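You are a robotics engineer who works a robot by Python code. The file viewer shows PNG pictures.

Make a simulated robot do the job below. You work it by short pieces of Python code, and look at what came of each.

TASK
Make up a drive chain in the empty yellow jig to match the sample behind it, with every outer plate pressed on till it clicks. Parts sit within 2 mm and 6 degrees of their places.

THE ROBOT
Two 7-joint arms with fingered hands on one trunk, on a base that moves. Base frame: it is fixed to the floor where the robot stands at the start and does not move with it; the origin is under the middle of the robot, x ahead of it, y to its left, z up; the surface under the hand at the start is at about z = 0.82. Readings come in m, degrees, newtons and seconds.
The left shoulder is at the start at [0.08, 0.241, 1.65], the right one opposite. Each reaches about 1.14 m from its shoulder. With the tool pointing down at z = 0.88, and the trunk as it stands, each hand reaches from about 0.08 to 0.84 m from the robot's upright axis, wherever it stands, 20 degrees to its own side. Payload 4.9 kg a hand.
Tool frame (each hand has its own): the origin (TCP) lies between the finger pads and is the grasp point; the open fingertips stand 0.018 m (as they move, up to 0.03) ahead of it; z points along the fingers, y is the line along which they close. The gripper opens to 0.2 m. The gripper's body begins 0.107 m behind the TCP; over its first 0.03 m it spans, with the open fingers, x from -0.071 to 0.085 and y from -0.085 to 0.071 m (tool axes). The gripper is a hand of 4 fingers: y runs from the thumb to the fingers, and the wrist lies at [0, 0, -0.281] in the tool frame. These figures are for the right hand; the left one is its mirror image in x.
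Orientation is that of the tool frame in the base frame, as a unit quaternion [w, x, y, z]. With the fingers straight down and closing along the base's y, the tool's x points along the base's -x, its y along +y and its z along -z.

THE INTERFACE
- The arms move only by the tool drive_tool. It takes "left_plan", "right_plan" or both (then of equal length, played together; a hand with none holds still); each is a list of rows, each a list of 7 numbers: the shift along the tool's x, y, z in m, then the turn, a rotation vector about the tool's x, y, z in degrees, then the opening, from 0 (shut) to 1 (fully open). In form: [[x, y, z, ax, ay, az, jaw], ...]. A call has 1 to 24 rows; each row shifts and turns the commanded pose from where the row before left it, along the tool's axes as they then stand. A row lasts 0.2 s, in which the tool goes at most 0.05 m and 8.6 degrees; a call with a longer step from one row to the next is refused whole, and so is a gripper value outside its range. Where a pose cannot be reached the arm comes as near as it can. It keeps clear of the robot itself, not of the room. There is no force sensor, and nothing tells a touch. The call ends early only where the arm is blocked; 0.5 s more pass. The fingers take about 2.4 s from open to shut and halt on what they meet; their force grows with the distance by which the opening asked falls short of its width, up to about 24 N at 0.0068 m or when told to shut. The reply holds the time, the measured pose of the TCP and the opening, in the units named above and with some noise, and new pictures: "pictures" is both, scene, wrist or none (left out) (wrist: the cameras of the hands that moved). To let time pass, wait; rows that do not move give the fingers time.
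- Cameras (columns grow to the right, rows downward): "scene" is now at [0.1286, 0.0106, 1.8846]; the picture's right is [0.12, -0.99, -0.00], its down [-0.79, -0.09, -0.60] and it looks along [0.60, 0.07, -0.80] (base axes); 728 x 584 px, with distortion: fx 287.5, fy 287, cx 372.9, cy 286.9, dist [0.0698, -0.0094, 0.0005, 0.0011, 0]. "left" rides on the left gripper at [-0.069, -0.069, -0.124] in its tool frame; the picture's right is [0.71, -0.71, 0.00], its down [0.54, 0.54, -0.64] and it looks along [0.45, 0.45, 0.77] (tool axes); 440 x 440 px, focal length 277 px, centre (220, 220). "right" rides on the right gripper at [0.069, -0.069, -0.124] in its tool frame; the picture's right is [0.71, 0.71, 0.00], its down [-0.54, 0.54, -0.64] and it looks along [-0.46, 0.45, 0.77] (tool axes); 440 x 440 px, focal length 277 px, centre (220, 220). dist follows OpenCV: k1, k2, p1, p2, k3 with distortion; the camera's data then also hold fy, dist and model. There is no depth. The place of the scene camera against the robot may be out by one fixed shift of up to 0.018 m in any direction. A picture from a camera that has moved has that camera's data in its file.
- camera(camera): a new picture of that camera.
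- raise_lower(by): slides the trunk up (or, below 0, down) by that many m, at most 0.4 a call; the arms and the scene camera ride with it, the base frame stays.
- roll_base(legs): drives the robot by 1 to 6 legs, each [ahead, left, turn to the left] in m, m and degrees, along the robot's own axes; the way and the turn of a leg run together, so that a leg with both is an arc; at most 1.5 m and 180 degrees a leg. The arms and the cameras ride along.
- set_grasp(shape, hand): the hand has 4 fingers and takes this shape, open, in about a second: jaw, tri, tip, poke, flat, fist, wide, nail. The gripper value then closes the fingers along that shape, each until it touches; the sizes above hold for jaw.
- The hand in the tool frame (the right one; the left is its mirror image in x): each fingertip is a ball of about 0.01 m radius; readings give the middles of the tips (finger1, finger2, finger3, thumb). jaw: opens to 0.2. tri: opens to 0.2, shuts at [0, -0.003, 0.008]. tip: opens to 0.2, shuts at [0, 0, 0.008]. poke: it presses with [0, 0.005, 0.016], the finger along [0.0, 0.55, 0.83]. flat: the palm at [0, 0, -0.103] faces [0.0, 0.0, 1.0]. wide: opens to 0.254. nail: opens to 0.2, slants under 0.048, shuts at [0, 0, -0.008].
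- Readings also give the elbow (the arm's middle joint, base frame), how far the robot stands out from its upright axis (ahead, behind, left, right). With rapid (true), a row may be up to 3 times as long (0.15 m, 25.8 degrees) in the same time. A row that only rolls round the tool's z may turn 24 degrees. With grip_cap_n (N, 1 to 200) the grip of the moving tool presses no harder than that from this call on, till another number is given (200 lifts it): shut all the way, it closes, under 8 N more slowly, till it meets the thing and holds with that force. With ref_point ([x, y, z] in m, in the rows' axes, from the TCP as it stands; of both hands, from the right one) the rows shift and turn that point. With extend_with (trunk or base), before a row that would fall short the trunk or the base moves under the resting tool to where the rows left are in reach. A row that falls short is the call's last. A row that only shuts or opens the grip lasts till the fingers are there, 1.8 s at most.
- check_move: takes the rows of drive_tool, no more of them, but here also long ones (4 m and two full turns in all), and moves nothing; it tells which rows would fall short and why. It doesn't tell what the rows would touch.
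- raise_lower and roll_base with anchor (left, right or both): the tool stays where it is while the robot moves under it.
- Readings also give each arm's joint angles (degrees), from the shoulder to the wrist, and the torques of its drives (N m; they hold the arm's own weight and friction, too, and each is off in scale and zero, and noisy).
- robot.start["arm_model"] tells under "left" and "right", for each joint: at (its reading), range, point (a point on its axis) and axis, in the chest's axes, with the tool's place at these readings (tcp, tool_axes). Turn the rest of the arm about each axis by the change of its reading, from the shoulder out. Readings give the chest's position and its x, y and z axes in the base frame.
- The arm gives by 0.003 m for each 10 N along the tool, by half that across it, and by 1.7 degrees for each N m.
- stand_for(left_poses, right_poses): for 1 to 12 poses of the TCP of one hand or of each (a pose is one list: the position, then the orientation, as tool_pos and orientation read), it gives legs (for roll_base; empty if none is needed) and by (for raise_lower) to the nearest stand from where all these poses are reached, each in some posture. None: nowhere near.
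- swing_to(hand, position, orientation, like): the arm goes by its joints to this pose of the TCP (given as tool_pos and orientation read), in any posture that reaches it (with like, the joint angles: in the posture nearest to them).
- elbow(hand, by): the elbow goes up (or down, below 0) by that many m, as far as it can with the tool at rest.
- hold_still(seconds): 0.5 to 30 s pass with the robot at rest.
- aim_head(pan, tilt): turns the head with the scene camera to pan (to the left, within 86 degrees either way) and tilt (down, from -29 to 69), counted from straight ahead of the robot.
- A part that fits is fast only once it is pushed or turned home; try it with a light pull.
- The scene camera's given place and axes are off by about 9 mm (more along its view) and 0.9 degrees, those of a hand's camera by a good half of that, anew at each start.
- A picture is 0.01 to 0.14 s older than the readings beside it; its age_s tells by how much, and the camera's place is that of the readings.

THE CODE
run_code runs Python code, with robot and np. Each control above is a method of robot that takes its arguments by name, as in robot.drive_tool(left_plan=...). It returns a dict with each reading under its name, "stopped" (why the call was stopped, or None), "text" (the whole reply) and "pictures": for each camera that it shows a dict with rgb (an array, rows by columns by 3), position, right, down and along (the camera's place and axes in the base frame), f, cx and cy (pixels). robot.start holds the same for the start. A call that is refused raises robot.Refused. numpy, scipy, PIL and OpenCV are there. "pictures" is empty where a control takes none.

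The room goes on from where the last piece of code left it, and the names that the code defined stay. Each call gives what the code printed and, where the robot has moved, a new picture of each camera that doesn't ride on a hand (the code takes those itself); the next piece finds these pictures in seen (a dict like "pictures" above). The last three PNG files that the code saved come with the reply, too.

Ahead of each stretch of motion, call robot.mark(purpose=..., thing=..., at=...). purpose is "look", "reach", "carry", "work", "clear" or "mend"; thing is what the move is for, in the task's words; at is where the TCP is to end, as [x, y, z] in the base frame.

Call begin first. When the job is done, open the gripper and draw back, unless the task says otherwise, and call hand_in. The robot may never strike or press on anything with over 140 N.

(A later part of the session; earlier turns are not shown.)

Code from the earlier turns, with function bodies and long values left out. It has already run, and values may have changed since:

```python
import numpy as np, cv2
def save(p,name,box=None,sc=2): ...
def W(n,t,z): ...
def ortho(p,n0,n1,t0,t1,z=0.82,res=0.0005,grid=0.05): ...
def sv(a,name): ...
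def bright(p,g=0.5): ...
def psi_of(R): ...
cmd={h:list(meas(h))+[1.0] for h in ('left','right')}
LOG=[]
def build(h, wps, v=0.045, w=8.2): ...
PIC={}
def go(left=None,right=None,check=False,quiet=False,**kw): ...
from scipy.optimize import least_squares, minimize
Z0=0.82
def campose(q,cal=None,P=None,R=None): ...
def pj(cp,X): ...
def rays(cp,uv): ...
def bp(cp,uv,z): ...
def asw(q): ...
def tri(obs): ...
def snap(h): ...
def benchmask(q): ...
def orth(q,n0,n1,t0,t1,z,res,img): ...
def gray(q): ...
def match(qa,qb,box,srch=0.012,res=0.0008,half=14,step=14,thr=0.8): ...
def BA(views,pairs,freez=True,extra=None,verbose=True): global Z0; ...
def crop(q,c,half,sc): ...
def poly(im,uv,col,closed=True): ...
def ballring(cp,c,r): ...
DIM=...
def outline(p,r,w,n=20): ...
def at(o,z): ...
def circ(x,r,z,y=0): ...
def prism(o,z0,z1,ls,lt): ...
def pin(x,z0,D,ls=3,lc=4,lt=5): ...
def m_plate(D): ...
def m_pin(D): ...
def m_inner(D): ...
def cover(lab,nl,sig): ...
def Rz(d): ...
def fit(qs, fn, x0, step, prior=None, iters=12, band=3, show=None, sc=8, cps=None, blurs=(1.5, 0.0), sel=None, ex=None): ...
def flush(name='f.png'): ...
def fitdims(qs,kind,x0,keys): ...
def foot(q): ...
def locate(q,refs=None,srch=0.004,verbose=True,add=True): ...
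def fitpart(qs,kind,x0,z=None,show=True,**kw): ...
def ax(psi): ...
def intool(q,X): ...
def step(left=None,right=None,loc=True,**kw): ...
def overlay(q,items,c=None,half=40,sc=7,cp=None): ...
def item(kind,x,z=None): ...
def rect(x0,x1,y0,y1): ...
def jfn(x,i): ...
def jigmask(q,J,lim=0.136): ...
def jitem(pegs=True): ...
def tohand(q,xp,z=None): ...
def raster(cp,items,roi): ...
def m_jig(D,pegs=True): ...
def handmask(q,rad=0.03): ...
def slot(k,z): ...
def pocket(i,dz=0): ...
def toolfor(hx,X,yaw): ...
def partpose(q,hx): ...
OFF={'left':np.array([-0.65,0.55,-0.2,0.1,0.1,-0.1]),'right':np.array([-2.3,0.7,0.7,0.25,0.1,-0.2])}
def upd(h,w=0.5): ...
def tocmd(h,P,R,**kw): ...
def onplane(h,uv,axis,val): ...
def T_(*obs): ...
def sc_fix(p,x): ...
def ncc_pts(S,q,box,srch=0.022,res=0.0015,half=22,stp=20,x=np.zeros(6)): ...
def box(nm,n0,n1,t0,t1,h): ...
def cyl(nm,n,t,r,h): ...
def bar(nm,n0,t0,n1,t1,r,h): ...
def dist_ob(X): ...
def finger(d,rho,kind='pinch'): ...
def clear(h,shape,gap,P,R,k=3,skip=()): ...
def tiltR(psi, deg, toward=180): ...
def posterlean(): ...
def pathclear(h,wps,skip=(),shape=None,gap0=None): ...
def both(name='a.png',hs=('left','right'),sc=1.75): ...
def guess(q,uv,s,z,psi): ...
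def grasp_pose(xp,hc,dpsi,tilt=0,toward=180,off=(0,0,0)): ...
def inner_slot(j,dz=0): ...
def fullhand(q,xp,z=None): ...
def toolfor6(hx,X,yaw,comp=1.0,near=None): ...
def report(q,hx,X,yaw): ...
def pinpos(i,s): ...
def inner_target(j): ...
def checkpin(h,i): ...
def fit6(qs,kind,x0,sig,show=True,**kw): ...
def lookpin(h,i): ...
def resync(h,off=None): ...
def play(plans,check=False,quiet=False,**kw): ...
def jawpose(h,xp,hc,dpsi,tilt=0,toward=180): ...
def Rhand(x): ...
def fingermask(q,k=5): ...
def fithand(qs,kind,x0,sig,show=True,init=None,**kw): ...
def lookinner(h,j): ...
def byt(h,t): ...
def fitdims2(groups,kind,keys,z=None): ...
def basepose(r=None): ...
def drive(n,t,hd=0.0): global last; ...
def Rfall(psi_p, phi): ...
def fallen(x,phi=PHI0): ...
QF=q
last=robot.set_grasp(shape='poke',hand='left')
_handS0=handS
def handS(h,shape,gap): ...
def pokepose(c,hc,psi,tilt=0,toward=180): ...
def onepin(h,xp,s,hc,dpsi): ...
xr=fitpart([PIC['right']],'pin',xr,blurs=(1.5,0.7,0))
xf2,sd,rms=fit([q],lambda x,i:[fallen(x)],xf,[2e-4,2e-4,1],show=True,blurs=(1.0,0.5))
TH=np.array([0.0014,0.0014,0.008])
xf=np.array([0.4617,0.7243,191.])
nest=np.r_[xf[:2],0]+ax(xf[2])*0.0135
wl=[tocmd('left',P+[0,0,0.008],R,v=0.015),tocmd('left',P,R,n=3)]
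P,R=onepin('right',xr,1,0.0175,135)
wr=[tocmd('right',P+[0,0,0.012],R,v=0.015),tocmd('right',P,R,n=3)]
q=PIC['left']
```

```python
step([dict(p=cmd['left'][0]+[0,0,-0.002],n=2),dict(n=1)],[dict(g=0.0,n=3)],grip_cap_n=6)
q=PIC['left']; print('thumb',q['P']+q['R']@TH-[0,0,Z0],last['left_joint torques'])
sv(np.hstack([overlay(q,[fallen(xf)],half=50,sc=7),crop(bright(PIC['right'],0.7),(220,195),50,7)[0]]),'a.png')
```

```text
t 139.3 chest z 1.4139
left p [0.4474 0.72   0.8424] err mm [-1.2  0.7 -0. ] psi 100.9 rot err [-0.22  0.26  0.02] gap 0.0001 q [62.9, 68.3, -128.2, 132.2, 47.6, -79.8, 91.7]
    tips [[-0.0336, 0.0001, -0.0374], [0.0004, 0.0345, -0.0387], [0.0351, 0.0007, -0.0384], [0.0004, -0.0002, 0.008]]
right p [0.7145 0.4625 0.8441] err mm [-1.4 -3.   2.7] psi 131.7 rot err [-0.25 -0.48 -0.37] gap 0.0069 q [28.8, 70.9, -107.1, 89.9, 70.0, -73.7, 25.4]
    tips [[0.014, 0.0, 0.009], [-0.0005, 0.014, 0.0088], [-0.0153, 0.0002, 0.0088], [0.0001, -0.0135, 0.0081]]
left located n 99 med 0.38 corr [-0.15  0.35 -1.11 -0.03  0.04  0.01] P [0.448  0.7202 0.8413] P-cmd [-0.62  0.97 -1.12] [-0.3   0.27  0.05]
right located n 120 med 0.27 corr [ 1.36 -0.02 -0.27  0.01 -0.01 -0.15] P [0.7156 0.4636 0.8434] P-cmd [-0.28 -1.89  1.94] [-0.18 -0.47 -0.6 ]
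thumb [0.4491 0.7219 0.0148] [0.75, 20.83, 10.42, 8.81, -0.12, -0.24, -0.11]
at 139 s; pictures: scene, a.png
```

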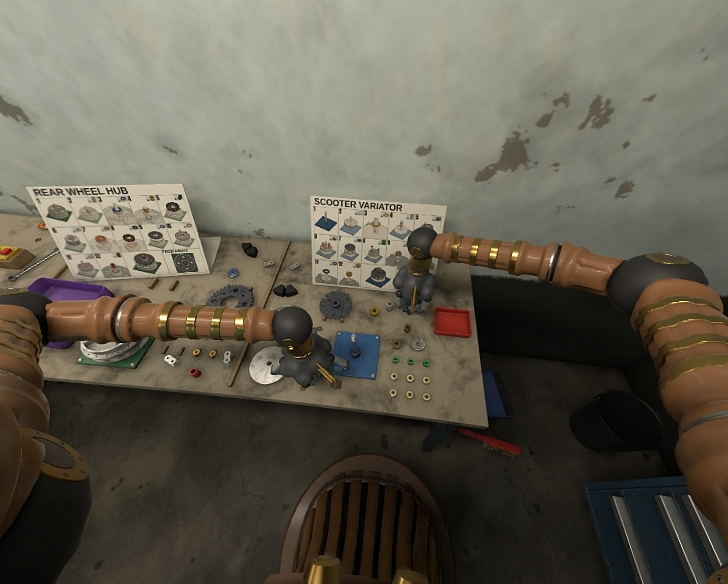

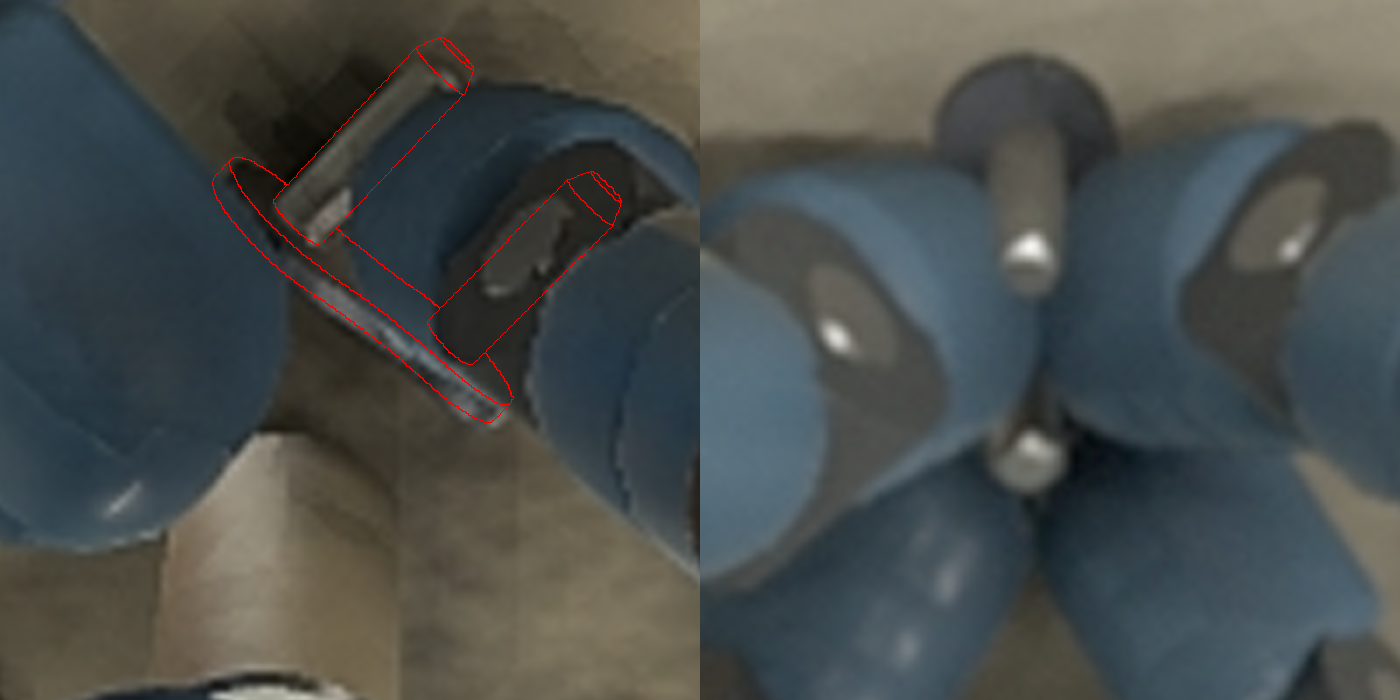

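```python
c0=(q['P']+q['R']@TH)[:2]; c1=np.array([0.418,0.675])
upd('left',0.5)
def dragwp(s,hc): 
    P,R=pokepose(c0*(1-s)+c1*s,hc,101+78*s); return tocmd('left',P,R)
robot.mark(purpose='mend',thing='fallen pin link',at=list(W(c1[0],c1[1],0.841)))
step([dragwp(0,0.0135)]+[dragwp(s,0.0135) for s in (0.05,0.1,0.15,0.2)])
q=PIC['left']; print('thumb',q['P']+q['R']@TH-[0,0,Z0],last['left_joint torques'],last['right_fingertips'])
def follow(q,psi0=101):
    c=q['P']+q['R']@TH; d=psi_of(q['R'])-psi0; v=Rz(d)@np.r_[xf[:2]-c0,0]; return np.r_[c[:2]+v[:2],xf[2]+d]
sv(np.hstack([overlay(q,[fallen(xf)],half=50,sc=7),overlay(q,[fallen(follow(q))],half=50,sc=7)]),'a.png')
```

```text
t 141.0 chest z 1.4128
left p [0.4418 0.7107 0.8409] err mm [-1.4  1.  -0.4] psi 116.7 rot err [-0.23  0.15  0.23] gap 0.0001 q [65.1, 63.7, -127.1, 132.5, 45.7, -84.4, 105.3]
    tips [[-0.0336, 0.0001, -0.0374], [0.0004, 0.0345, -0.0387], [0.0351, 0.0007, -0.0384], [0.0004, -0.0002, 0.008]]
left located n 56 med 0.90 corr [ 0.22 -0.22 -1.64  0.02 -0.04  0.07] P [0.4425 0.711  0.8389] P-cmd [-0.62  1.24 -2.34] [-0.17  0.16  0.32]
thumb [0.4432 0.7129 0.0125] [0.13, 19.85, 10.4, 9.12, -0.21, -0.25, 0.04] [[0.01, 0.0, 0.0089], [0.0001, 0.0101, 0.0091], [-0.0113, -0.0002, 0.0093], [-0.0001, -0.0104, 0.0088]]
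at 141 s; pictures: scene, a.png
```

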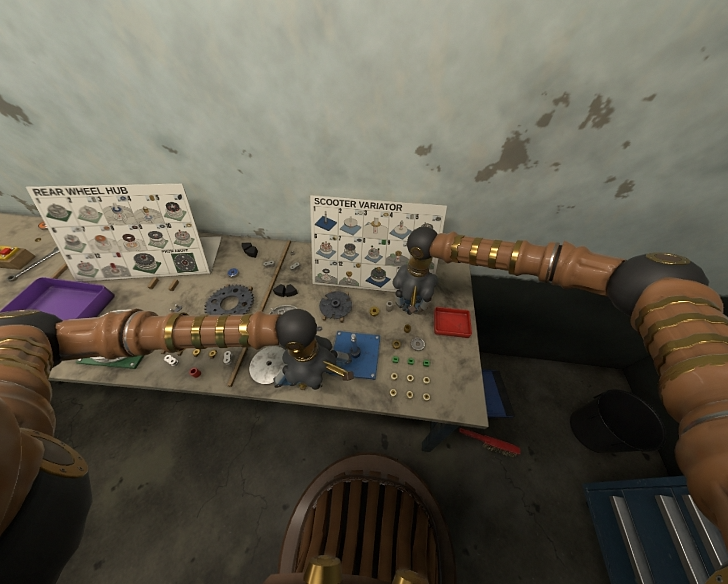

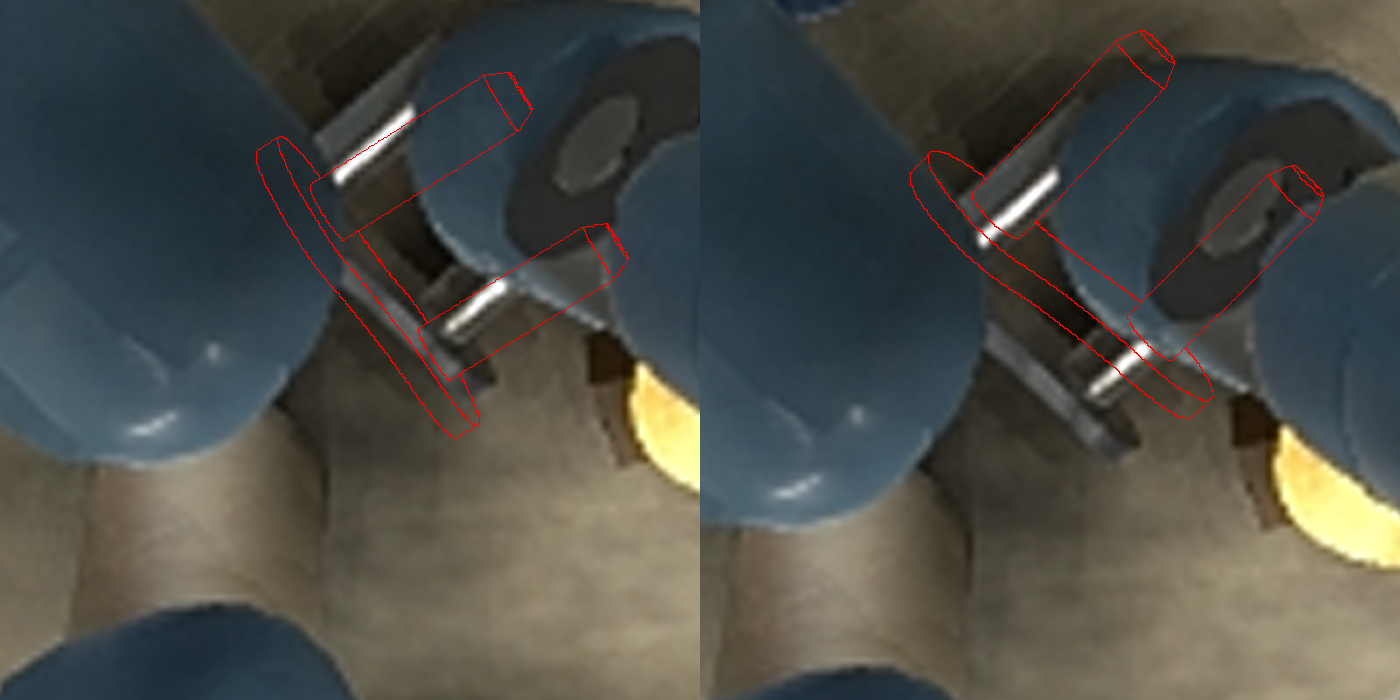

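```python
x1,sd,rms=fit([q],lambda x,i:[fallen(x)],[0.4625,0.7195,203],[2e-4,2e-4,1],show=True,blurs=(1.0,0.5)); print(x1,sd,rms)
flush()
sv(ortho(asw(q),0.39,0.51,0.66,0.78,z=Z0+0.006,res=0.00015,grid=0.01),'b.png')
locate(snap('right'),add=False); sv(crop(bright(PIC['right'],0.7),(220,195),50,7)[0],'a.png')
```

```text
[  0.461    0.7214 200.8413] [0.0001 0.0002 0.9313] 9.443544310835557
right located n 172 med 0.23 corr [ 1.4  -0.06 -0.29  0.01  0.01 -0.14] P [0.7156 0.4637 0.8433] P-cmd [-0.29 -1.85  1.87] [-0.18 -0.45 -0.6 ]
at 141 s; pictures: f.png, b.png, a.png
```

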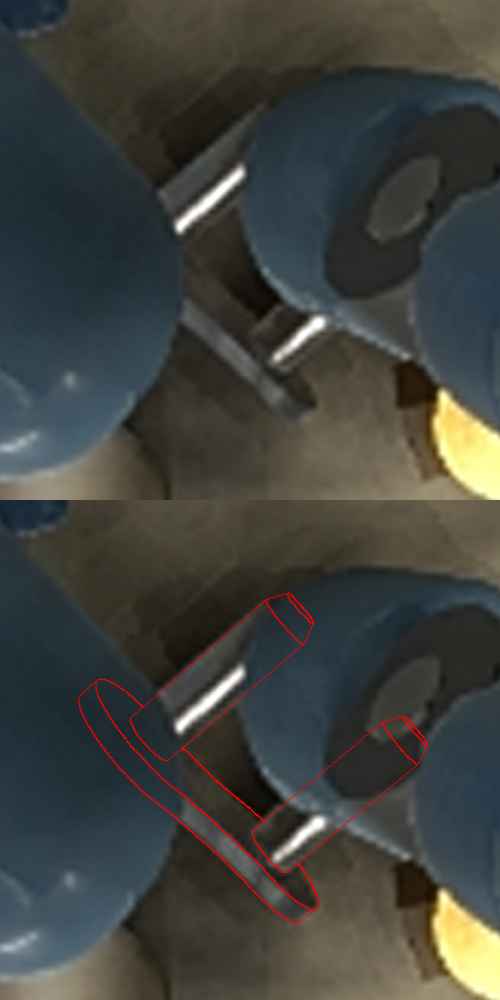

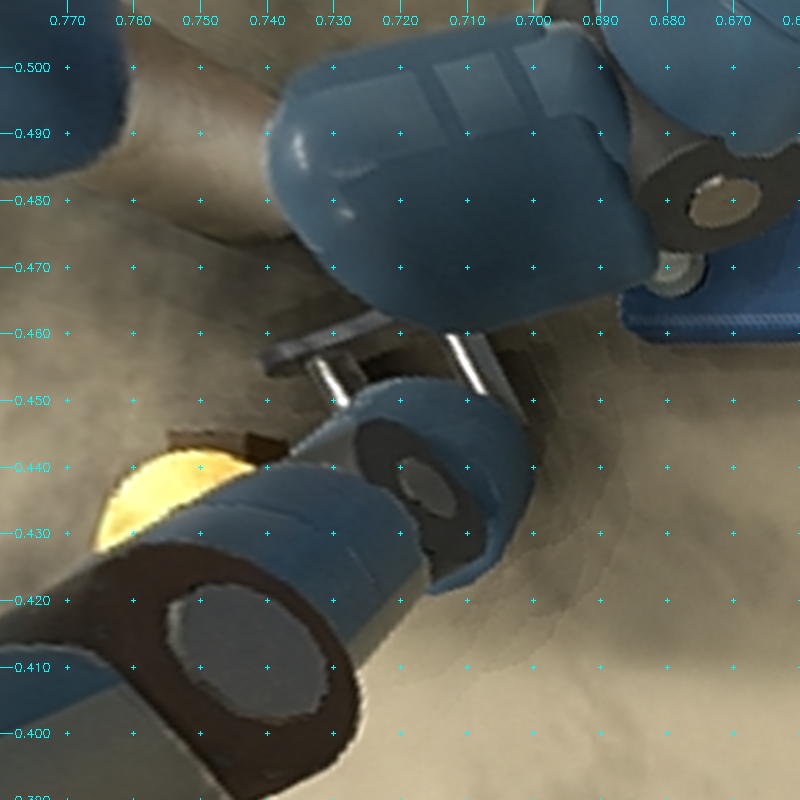

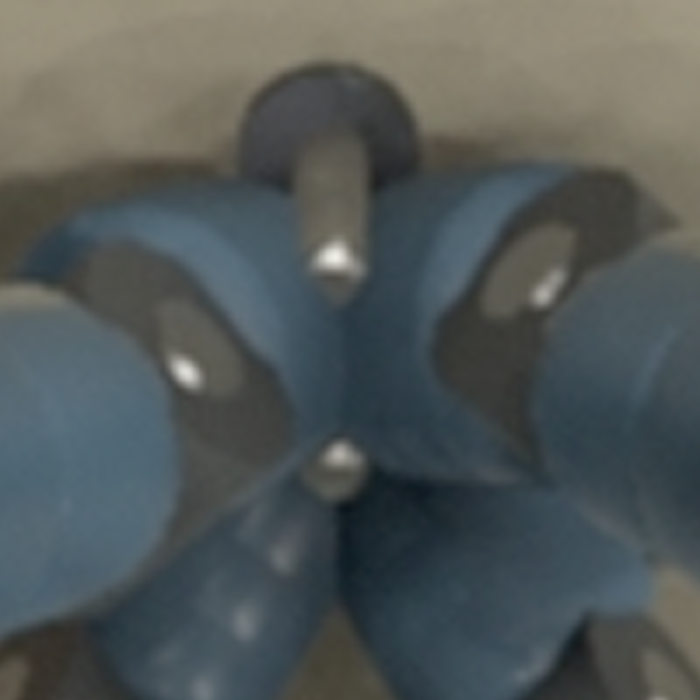

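```python
xf=x1.copy(); OFF['left']=np.array([-0.7,1.1,-1.4,-0.22,0.2,0.2])
c0=(np.r_[xf[:2],0]+ax(xf[2])*0.0135)[:2]; ps0=psi_of(q['R'])
def dragwp(s,hc,**kw): 
    P,R=pokepose(c0*(1-s)+c1*s,hc,ps0+(270-xf[2])*s); return tocmd('left',P,R,**kw)
step([dict(p=cmd['left'][0]+[0,0,0.003]),dragwp(0,0.0155),dragwp(0,0.0113,n=2),dragwp(0,0.0113)]+[dragwp(s,0.0113) for s in (0.05,0.1,0.17,0.25)])
q=PIC['left']; print('thumb',q['P']+q['R']@TH-[0,0,Z0],last['left_joint torques'])
sv(np.hstack([overlay(q,[fallen(xf)],half=50,sc=7),overlay(q,[fallen(follow(q,ps0))],half=50,sc=7)]),'a.png')
```

```text
t 143.4 chest z 1.4133
left p [0.4392 0.7044 0.8383] err mm [-2.3  1.3 -0.9] psi 134.0 rot err [-0.57  0.11  0.1 ] gap 0.0001 q [68.2, 58.7, -126.1, 132.4, 43.5, -88.5, 119.0]
    tips [[-0.0336, 0.0001, -0.0374], [0.0004, 0.0345, -0.0387], [0.0351, 0.0007, -0.0384], [0.0, 0.0011, 0.008]]
left located n 22 med 0.61 corr [ 1.85 -0.8   0.77  0.    0.01  0.02] P [0.442  0.703  0.8388] P-cmd [ 0.47 -0.16 -0.34] [-0.5   0.15  0.09]
thumb [0.442  0.7049 0.0123] [0.14, 18.7, 9.47, 9.98, 0.0, -0.05, -0.09]
at 143 s; pictures: scene, a.png
```

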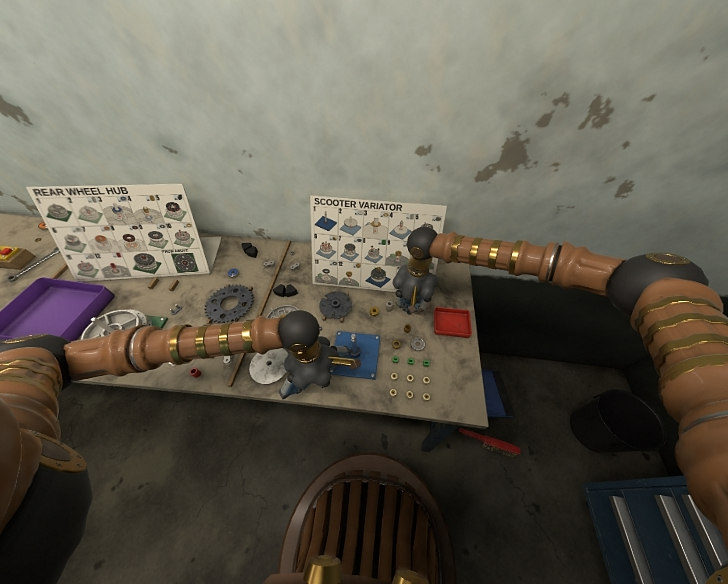

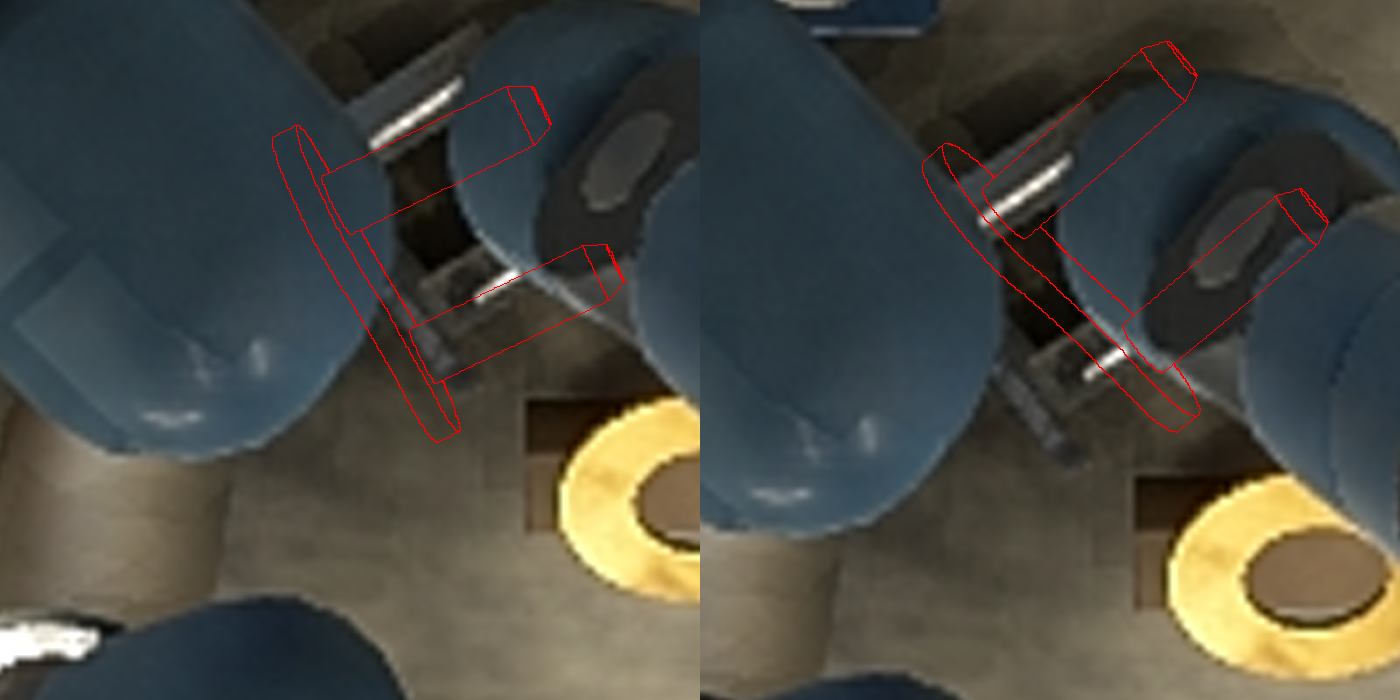

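```python
locate(q,refs=[QF]+[v for v in LOG if v['id'] in (63,65)],srch=0.005,add=False)
x1,sd,rms=fit([q],lambda x,i:[fallen(x)],[0.4595,0.717,209],[2e-4,2e-4,1],show=True,blurs=(1.0,0.5)); print(x1,sd,rms)
flush()
c=q['P']+q['R']@TH; print(c-[0,0,Z0],(c[:2]-x1[:2])@ax(x1[2])[:2],(c[:2]-x1[:2])@ax(x1[2]+90)[:2])
sv(ortho(asw(q),0.39,0.51,0.66,0.78,z=Z0+0.006,res=0.00015,grid=0.01),'b.png'); save(q,'a.png')
```

```text
left located n 15 med 0.70 corr [ 1.55 -0.7  -0.11  0.   -0.    0.  ] P [0.4417 0.7031 0.838 ] P-cmd [ 0.16 -0.06 -1.22] [-0.5   0.15  0.07]
[  0.4602   0.7158 208.6856] [0.0002 0.0004 1.5464] 8.734349390734204
[0.4417 0.705  0.0115] 0.021391766039876626 0.0006096985966520609
at 143 s; pictures: f.png, b.png, a.png
```

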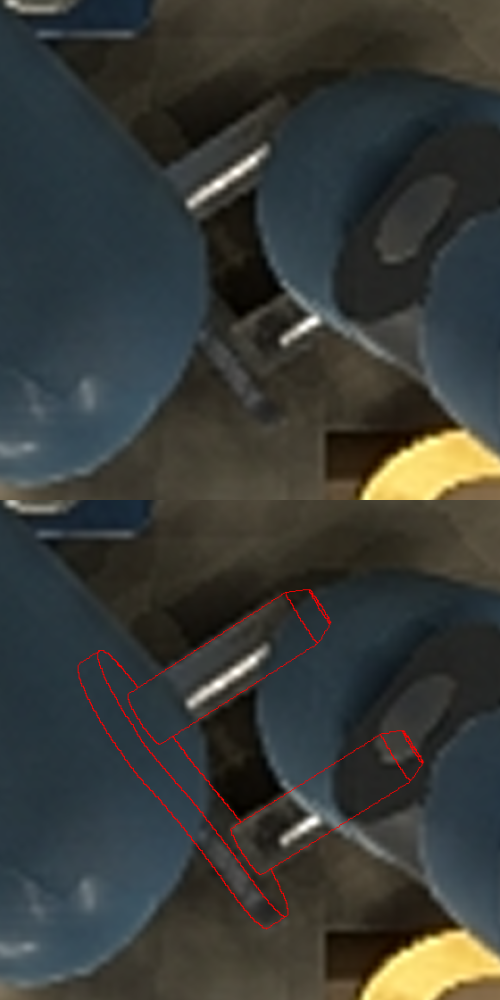

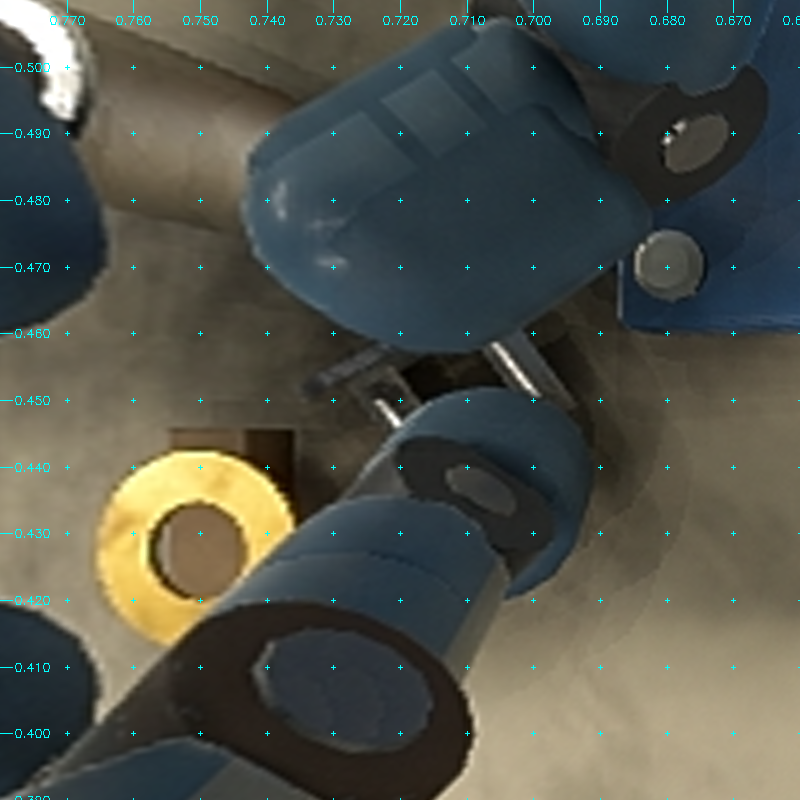

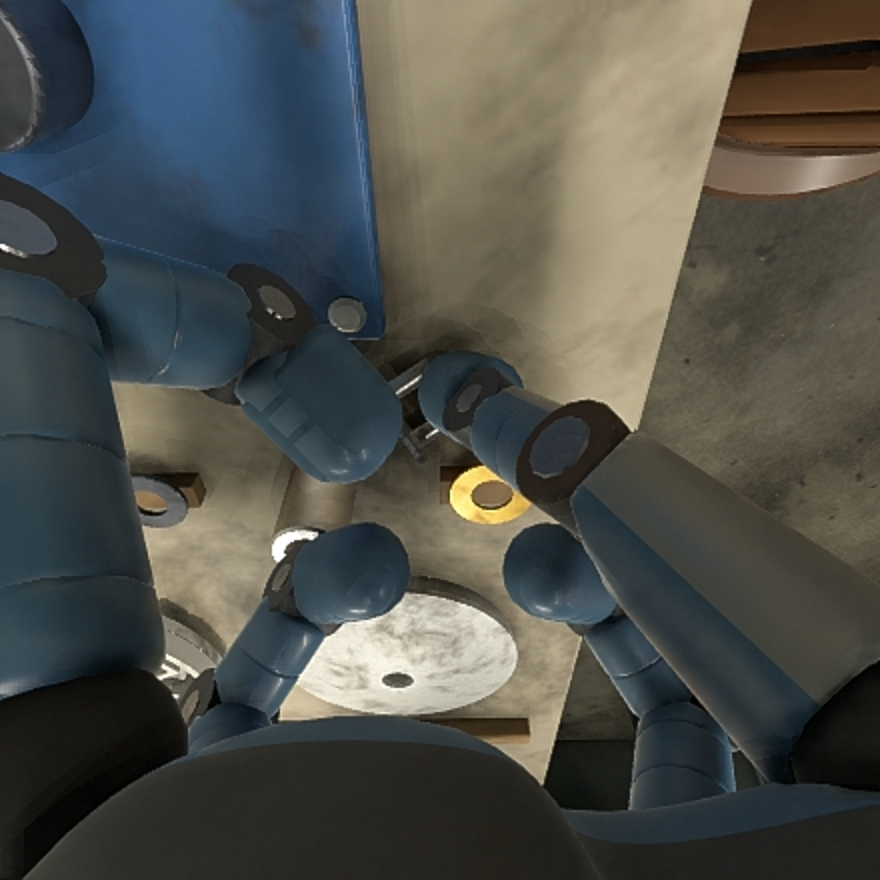

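```python
def simpush(x0,path,mu=0.6,rb=0.0115):
    x=np.array(x0,float); S=np.array([[0.0003,.00956],[0.0003,-.00956],[.0195,.00956],[.0195,-.00956]]); w=np.array([.35,.35,.15,.15])
    cf=w@S; c2=(w@np.linalg.norm(S-cf,axis=1))**2; out=[]
    for a,b in zip(path[:-1],path[1:]):
        n=int(np.linalg.norm(b-a)/0.0002)+1
        for i in range(n):
            p=a+(b-a)*(i+1)/n; v=(b-a)/n; Rr=Rz(x[2])[:2,:2]; pl=Rr.T@(p-x[:2]); vl=Rr.T@v
            pen=pl[0]+rb
            if pen<=0 or abs(pl[1])>0.0174: continue
            r=np.array([0,pl[1]])-cf; k=np.array([-r[1],r[0]]); M=np.eye(2)+np.outer(k,k)/c2
            f=np.linalg.solve(M,[pen,vl[1]])
            if abs(f[1])>mu*f[0]:
                f=np.array([1,np.sign(f[1])*mu]); f*=pen/(M@f)[0]
            om=k@f/c2; d=f+om*np.array([cf[1],-cf[0]])
            x[:2]+=Rr@d; x[2]+=np.degrees(om)
        out.append(np.r_[x,(Rz(x[2])[:2,:2].T@(b-x[:2]))[1]*1e3])
    return np.array(out)
xf=x1.copy()
b0=xf[:2]-ax(xf[2])[:2]*0.016+ax(xf[2]-90)[:2]*0.003
for dirs in ([(210,.016),(222,.012),(232,.012),(240,.012),(245,.01)],[(215,.016),(228,.012),(235,.012),(240,.012),(245,.01)],[(220,.016),(230,.012),(235,.012),(240,.012),(245,.01)]):
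    path=[b0]
    for d,l in dirs: path.append(path[-1]+ax(d)[:2]*l)
    for mu in (0.3,1.0): print(dirs[0],mu,'\n',simpush(xf,path,mu).round(4))
```

```text
(210, 0.016) 0.3 
 [[  0.4505   0.7102 216.391   -1.3541]
 [  0.4416   0.7022 218.5668  -0.9174]
 [  0.4342   0.6927 216.896   -1.2528]
 [  0.4273   0.6834 213.2683  -0.6386]
 [  0.4218   0.6765 207.5524   0.7593]]
(210, 0.016) 1.0 
 [[  0.4505   0.7102 216.391   -1.3541]
 [  0.4416   0.7022 218.5668  -0.9174]
 [  0.4342   0.6927 216.896   -1.2528]
 [  0.4281   0.6823 212.9856  -2.0377]
 [  0.4237   0.6731 208.915   -2.8548]]
(215, 0.016) 0.3 
 [[  0.4509   0.7093 213.7562  -1.487 ]
 [  0.4429   0.7004 213.466   -1.5452]
 [  0.4354   0.6914 211.0582  -1.0216]
 [  0.4282   0.6832 205.3001   0.3837]
 [  0.4228   0.6779 196.9962   2.6046]]
(215, 0.016) 1.0 
 [[  0.4509   0.7093 213.7772  -1.4973]
 [  0.4429   0.7004 213.5237  -1.5481]
 [  0.4359   0.6905 210.9805  -2.0586]
 [  0.4298   0.68   207.264   -2.8046]
 [  0.4254   0.6709 203.1479  -3.6309]]
(220, 0.016) 0.3 
 [[  0.4515   0.7085 211.0388  -1.6283]
 [  0.4435   0.6997 209.6568  -1.434 ]
 [  0.4357   0.6914 205.8443  -0.3988]
 [  0.4285   0.6845 197.6269   1.6113]
 [  0.4236   0.6805 187.8267   4.7957]]
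(220, 0.016) 1.0 
 [[  0.4515   0.7085 211.0529  -1.6352]
 [  0.4437   0.6993 209.6121  -1.9244]
 [  0.4368   0.6894 206.7817  -2.4925]
 [  0.4306   0.6789 202.7322  -3.3055]
 [  0.4261   0.6698 198.239   -4.2075]]
at 143 s; pictures: none, as the robot has not moved
```

```python
def mkpath(b0,dirs,L):
    path=[np.array(b0)]
    for d in dirs: path.append(path[-1]+ax(d)[:2]*L/len(dirs))
    return path
def cost(y):
    path=mkpath(b0,y[:4],y[4]*1e-3); c=0
    for mu in (0.4,1.0):
        o=simpush(xf,path,mu); c+=((o[-1,0]-0.424)/0.002)**2+((o[-1,1]-0.679)/0.003)**2+((o[-1,2]-243)/6)**2
    return c+np.sum(np.diff(y[:4])**2)/900
s=minimize(cost,[205,215,230,245,60],method='Nelder-Mead',options=dict(maxfev=250)); print(s.x,s.fun)
path=mkpath(b0,s.x[:4],s.x[4]*1e-3); print(np.array(path))
for mu in (0.3,1.0): print(simpush(xf,path,mu).round(4))
for p_ in path: print(clear('left','poke',0,*pokepose(p_,0.0135,134)))
```

```text
[180.9719 225.8781 236.9856 233.5712  60.8007] 5.049780721163927
[[0.4728 0.7261]
 [0.4576 0.7259]
 [0.447  0.7149]
 [0.4387 0.7022]
 [0.4297 0.69  ]]
[[  0.4524   0.7147 224.4663  -4.3607]
 [  0.4423   0.7043 239.0369  -1.4375]
 [  0.4341   0.6917 244.9945  -0.2418]
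 [  0.425    0.6794 250.3416   0.8314]]
[[  0.4509   0.7163 226.5515  -1.7594]
 [  0.4404   0.7055 233.1146  -0.4422]
 [  0.4322   0.6927 233.1825  -0.4286]
 [  0.4231   0.6805 234.5743  -0.1493]]
[(1.6, 'sl1'), (18.4, 'shaft'), (24.3, 'bbase'), ('low', 3.0)]
[(11.8, 'gw3'), (11.8, 'sl1'), (19.3, 'shaft'), ('low', 3.0)]
[(12.0, 'sl1'), (12.2, 'gw3'), (13.9, 'shaft'), ('low', 3.0)]
[(11.7, 'shaft'), (12.5, 'sl1'), (12.6, 'bbase'), ('low', 3.0)]
[(15.3, 'sl1'), (16.7, 'shaft'), (16.8, 'bbase'), ('low', 3.0)]
at 143 s; pictures: none, as the robot has not moved
```

```python
OFF['left']=np.array([-0.7,0.6,-1.2,-0.45,0.15,0.1])
def pk(c,hc,psi=134,**kw): return tocmd('left',*pokepose(np.array(c),hc,psi),**kw)
b0=np.array([0.4731,0.7238])
wl=[pk([0.443,0.706],0.022),pk([0.452,0.711],0.032),pk(b0,0.032,n=2),pk(b0,0.031),pk(b0,0.0135,n=3),pk(b0,0.0135),pk([0.4576,0.7255],0.0135,n=4),pk([0.447,0.7149],0.0135,n=4)]
pathclear('left',wl)
step(wl)
q=PIC['left']; c=q['P']+q['R']@TH; print('thumb',c-[0,0,Z0])
sv(np.hstack([overlay(q,[fallen([0.4413,0.705,236])],half=50,sc=7),crop(q,(220,190),70,5)[0]]),'a.png')
```

```text
left path clearance (3.4, 'sl1', 'row', 5, 'of', 17) low 3.0
t 147.2 chest z 1.415
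left p [0.4464 0.714  0.8404] err mm [-1.3  1.7 -0.8] psi 133.9 rot err [-0.21  0.25 -0.04] gap 0.0001 q [68.8, 59.0, -125.5, 131.7, 44.1, -88.6, 117.6]
    tips [[-0.0336, 0.0001, -0.0374], [0.0004, 0.0345, -0.0387], [0.0351, 0.0007, -0.0384], [0.0003, 0.0001, 0.0087]]
left located n 34 med 0.76 corr [ 1.   -0.84 -0.91  0.02  0.02 -0.1 ] P [0.4476 0.7124 0.8393] P-cmd [-0.1   0.07 -1.88] [-0.2   0.23 -0.08]
thumb [0.4476 0.7144 0.0128]
at 147 s; pictures: scene, a.png
```

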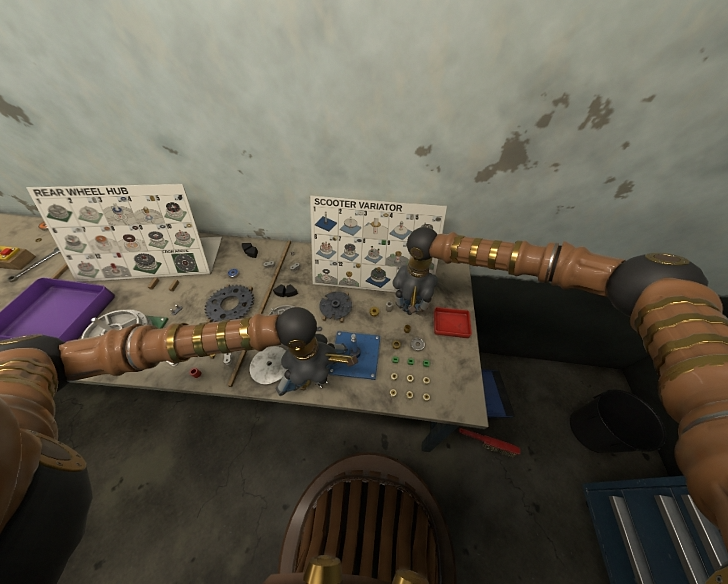

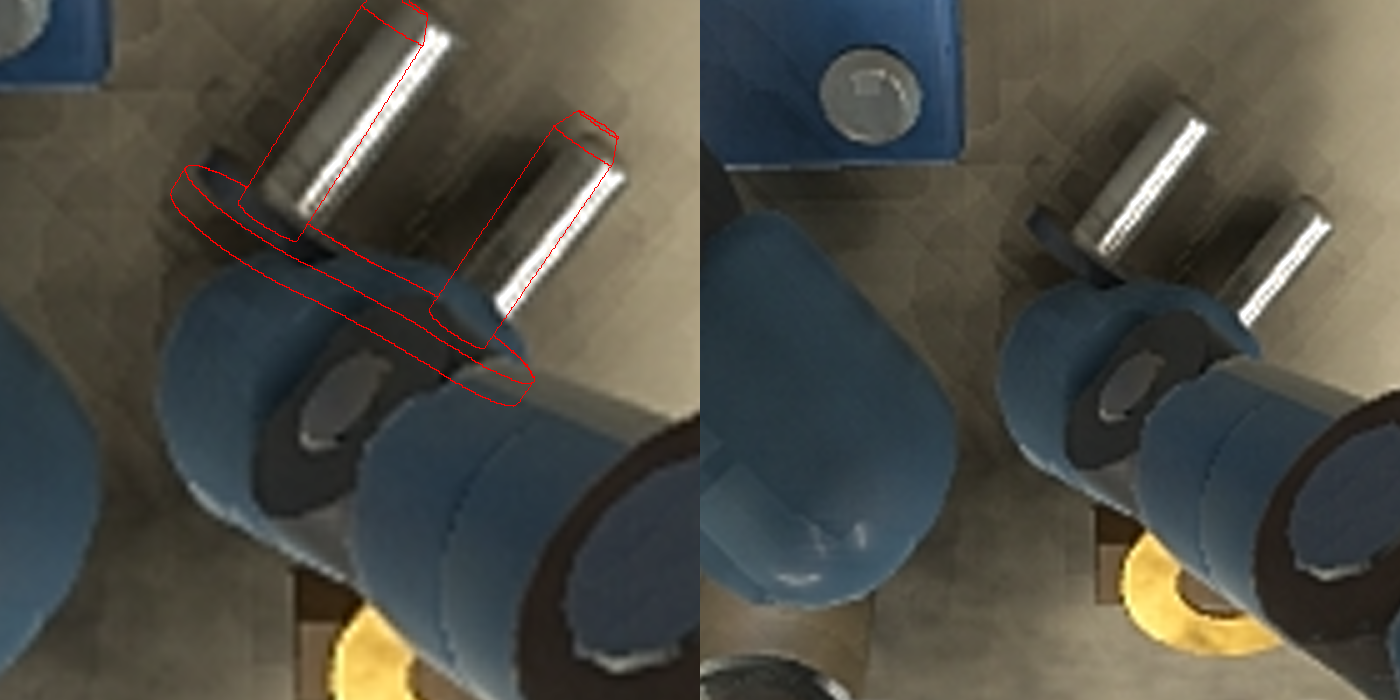

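```python
xf,sd,rms=fit([q],lambda x,i:[fallen(x)],[0.4392,0.7042,231],[2e-4,2e-4,1],show=False,blurs=(1.0,0.5)); print(xf,sd,rms)
b0=c[:2].copy(); print((Rz(xf[2])[:2,:2].T@(b0-xf[:2]))*1e3)
def cost(y):
    path=mkpath(b0,y[:2],y[2]*1e-3); cc=0
    for mu in (0.4,1.0):
        o=simpush(xf,path,mu,0.0128); cc+=((o[-1,0]-0.423)/0.002)**2+((o[-1,1]-0.679)/0.003)**2+((o[-1,2]-238)/8)**2
    return cc+np.sum(np.diff(y[:2])**2)/900
s=minimize(cost,[228,240,30],method='Nelder-Mead',options=dict(maxfev=120)); print(s.x,s.fun)
path=mkpath(b0,s.x[:2],s.x[2]*1e-3); o=simpush(xf,path,0.8,0.0128); print(path,o)
wl=[pk(p_,0.0138,n=4) for p_ in path[1:]]
pathclear('left',wl); step(wl)
q=PIC['left']; c=q['P']+q['R']@TH; print('thumb',c-[0,0,Z0])
xf,sd,rms=fit([q],lambda x,i:[fallen(x)],o[-1,:3],[2e-4,2e-4,1],show=True,blurs=(1.5,0.5)); print(xf,sd,rms); flush(); save(q,'a.png')
```

```text
[  0.4413   0.7051 225.5696] [0.0002 0.0002 0.7254] 13.517064640966934
[-11.0385  -2.0588]
[239.6382 229.1594  30.2835] 1.1084245436666826
[array([0.4476, 0.7144]), array([0.4399, 0.7013]), array([0.43  , 0.6899])] [[  0.4325   0.6908 227.8657  -1.5462]
 [  0.4227   0.6794 232.6712  -0.4726]]
left path clearance (10.1, 'shaft', 'row', 3, 'of', 8) low 3.1
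t 149.3 chest z 1.4122
left p [0.4291 0.6891 0.8398] err mm [-1.6  1.8 -1.7] psi 133.9 rot err [-0.21  0.25 -0.04] gap 0.0001 q [66.6, 57.2, -126.4, 133.2, 42.4, -90.6, 121.3]
    tips [[-0.0336, 0.0001, -0.0374], [0.0004, 0.0345, -0.0387], [0.0351, 0.0007, -0.0384], [0.0003, 0.0001, 0.0087]]
left located n 19 med 0.34 corr [ 1.69  0.2  -1.14 -0.    0.    0.04] P [0.4317 0.6892 0.8384] P-cmd [ 0.99  1.87 -3.05] [-0.2   0.28 -0.01]
thumb [0.4317 0.6912 0.012 ]
[  0.4248   0.6821 227.411 ] [0.0002 0.0002 0.7088] 13.01695455431699
at 149 s; pictures: scene, f.png, a.png
```

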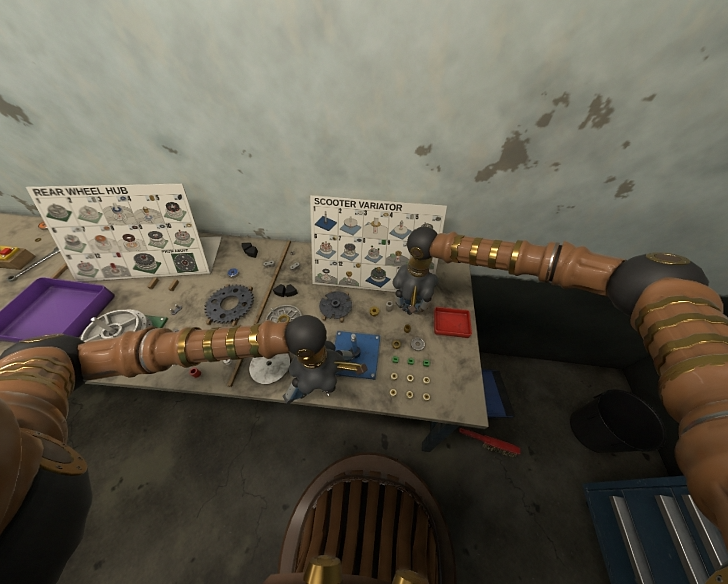

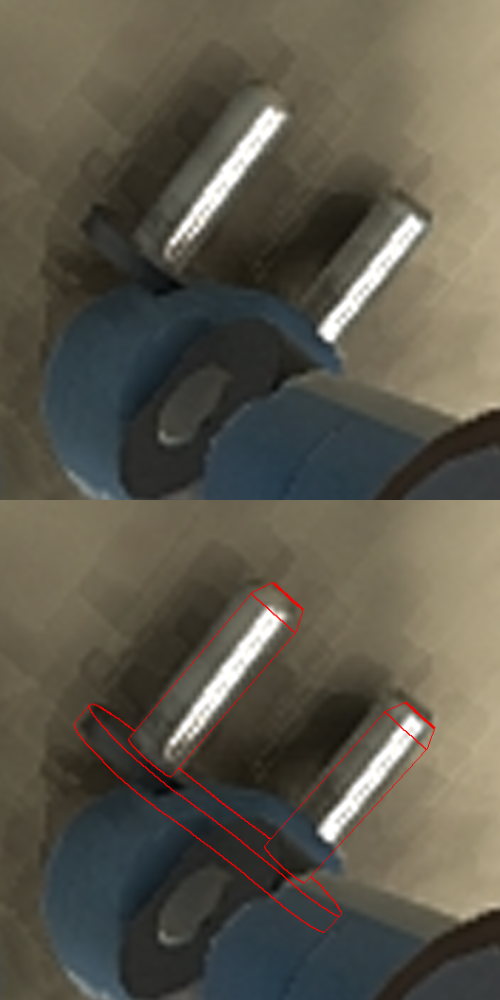

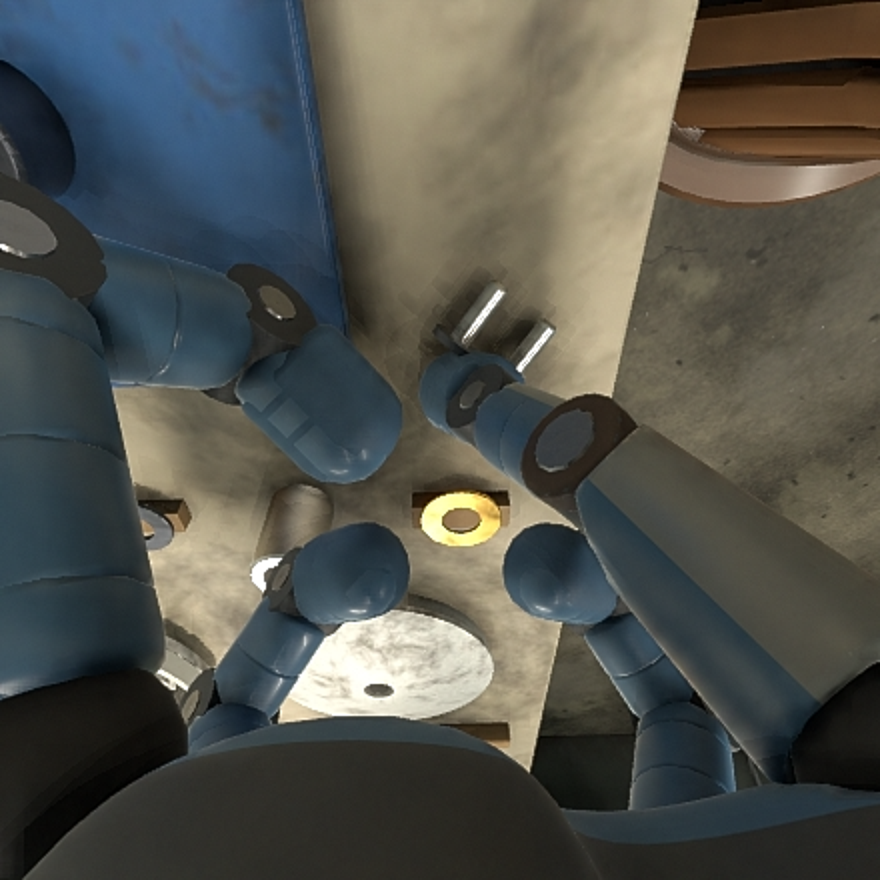

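```python
xf[2]=228.5
OFF['left']=np.array([0.3,1.6,-2.2,-0.2,0.26,0.0])
def at_s(s): return xf[:2]-ax(xf[2])[:2]*s*1e-3
wl=[pk(at_s(15),0.020),pk(at_s(13),0.031),pk(at_s(-14),0.031,n=2,psi=138),pk(at_s(-15.5),0.020,n=2,psi=138)]
pathclear('left',wl); step(wl)
q=PIC['left']; c=q['P']+q['R']@TH; print('thumb',c-[0,0,Z0], 'prior',q['P0'][2]-0.008-Z0)
x2,sd,rms=fit([q],lambda x,i:[fallen(x)],xf,[2e-4,2e-4,1],show=True,blurs=(1.5,0.5)); print(x2,sd,rms); flush()
print((Rz(x2[2])[:2,:2].T@(c[:2]-x2[:2]))*1e3)
```

```text
left path clearance (12.5, 'shaft', 'row', 0, 'of', 6) low 9.5
t 150.9 chest z 1.4127
left p [0.4117 0.6681 0.8476] err mm [-2.6  1.1 -1.1] psi 138.0 rot err [-0.21  0.03 -0.  ] gap 0.0001 q [65.7, 54.7, -127.0, 135.2, 40.3, -93.7, 127.9]
    tips [[-0.0336, 0.0001, -0.0374], [0.0004, 0.0345, -0.0387], [0.0351, 0.0007, -0.0384], [0.0003, 0.0001, 0.0087]]
left located n 8 med 0.51 corr [ 2.29  0.64  0.03  0.   -0.01  0.06] P [0.4154 0.6687 0.8474] P-cmd [ 1.04  1.75 -1.31] [-0.2  -0.02  0.07]
thumb [0.4153 0.6707 0.0209] prior 0.020865680361864647
[  0.4247   0.6833 220.5796] [0.0002 0.0002 0.8192] 12.320798186108025
[15.3367  3.441 ]
at 151 s; pictures: scene, f.png
```

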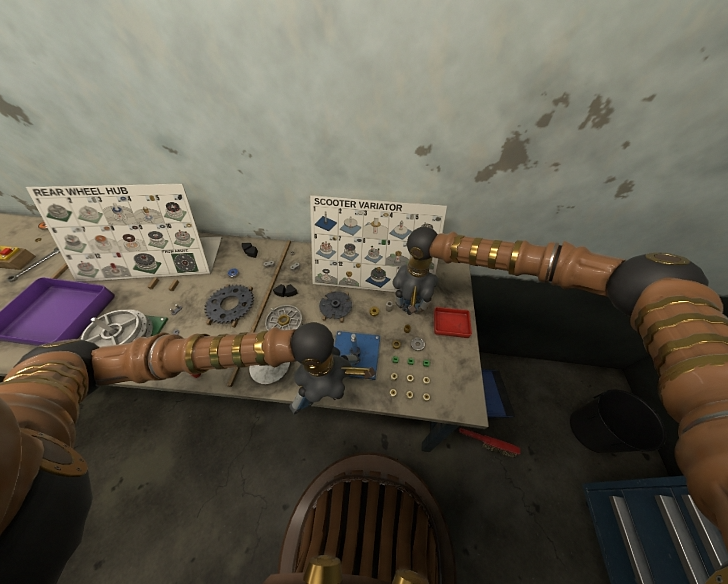

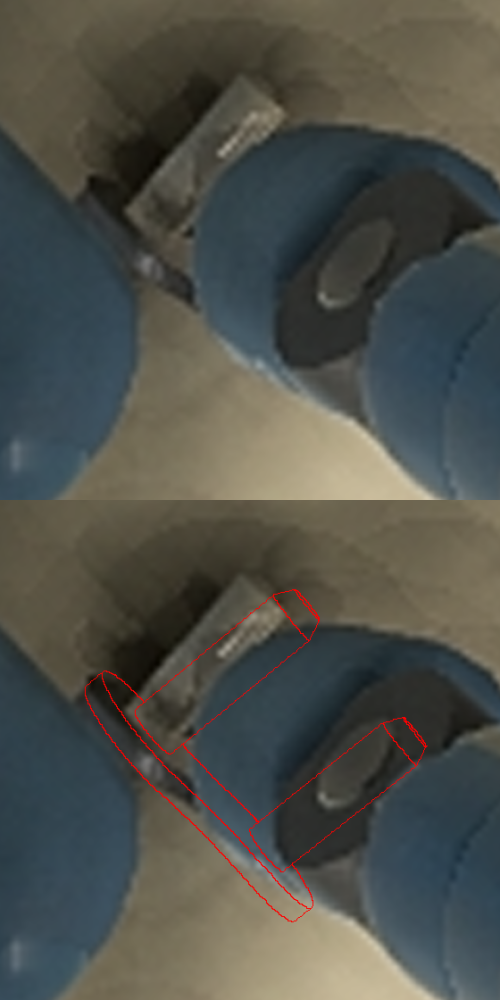

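```python
p0=cmd['left'][0].copy(); bk=-ax(xf[2])
robot.mark(purpose='mend',thing='fallen pin link',at=list(W(0.432,0.69,0.85)))
wl=[dict(p=p0+bk*0.004),dict(p=p0+bk*0.016+[0,0,0.0008],n=5),dict(p=p0+bk*0.025+[0,0,0.0012],n=4)]
step(wl)
q=PIC['left']; c=q['P']+q['R']@TH; print('thumb',c-[0,0,Z0], 'prior',q['P0'][2]-0.008-Z0)
def tipped(phi,ds=0):
    R=Rfall(xf[2],phi); piv=np.r_[xf[:2],Z0]+bk*(0.00205+ds*1e-3); yy=R[:,1]*np.sign(R[2,1]+1e-9) if phi<90 else bk
    return (m_pin(DIM),piv+yy*DIM['r'],R)
sv(np.hstack([overlay(q,[tipped(50)],half=50,sc=7),crop(bright(q,0.7),(220,190),70,5)[0]]),'a.png')
```

```text
t 153.4 chest z 1.4127
left p [0.4289 0.6872 0.8491] err mm [-2.   1.5 -0.8] psi 138.0 rot err [-0.2   0.15 -0.  ] gap 0.0001 q [67.4, 56.4, -125.7, 134.2, 42.1, -92.0, 124.9]
    tips [[-0.0336, 0.0001, -0.0374], [0.0004, 0.0345, -0.0387], [0.0351, 0.0007, -0.0384], [0.0003, 0.0001, 0.0087]]
left located n 56 med 0.74 corr [ 1.73  0.59 -1.86 -0.03  0.05 -0.01] P [0.4317 0.6873 0.8473] P-cmd [ 0.81  1.63 -2.56] [-0.26  0.11  0.03]
thumb [0.4316 0.6893 0.0208] prior 0.02269481610701185
at 153 s; pictures: scene, a.png
```

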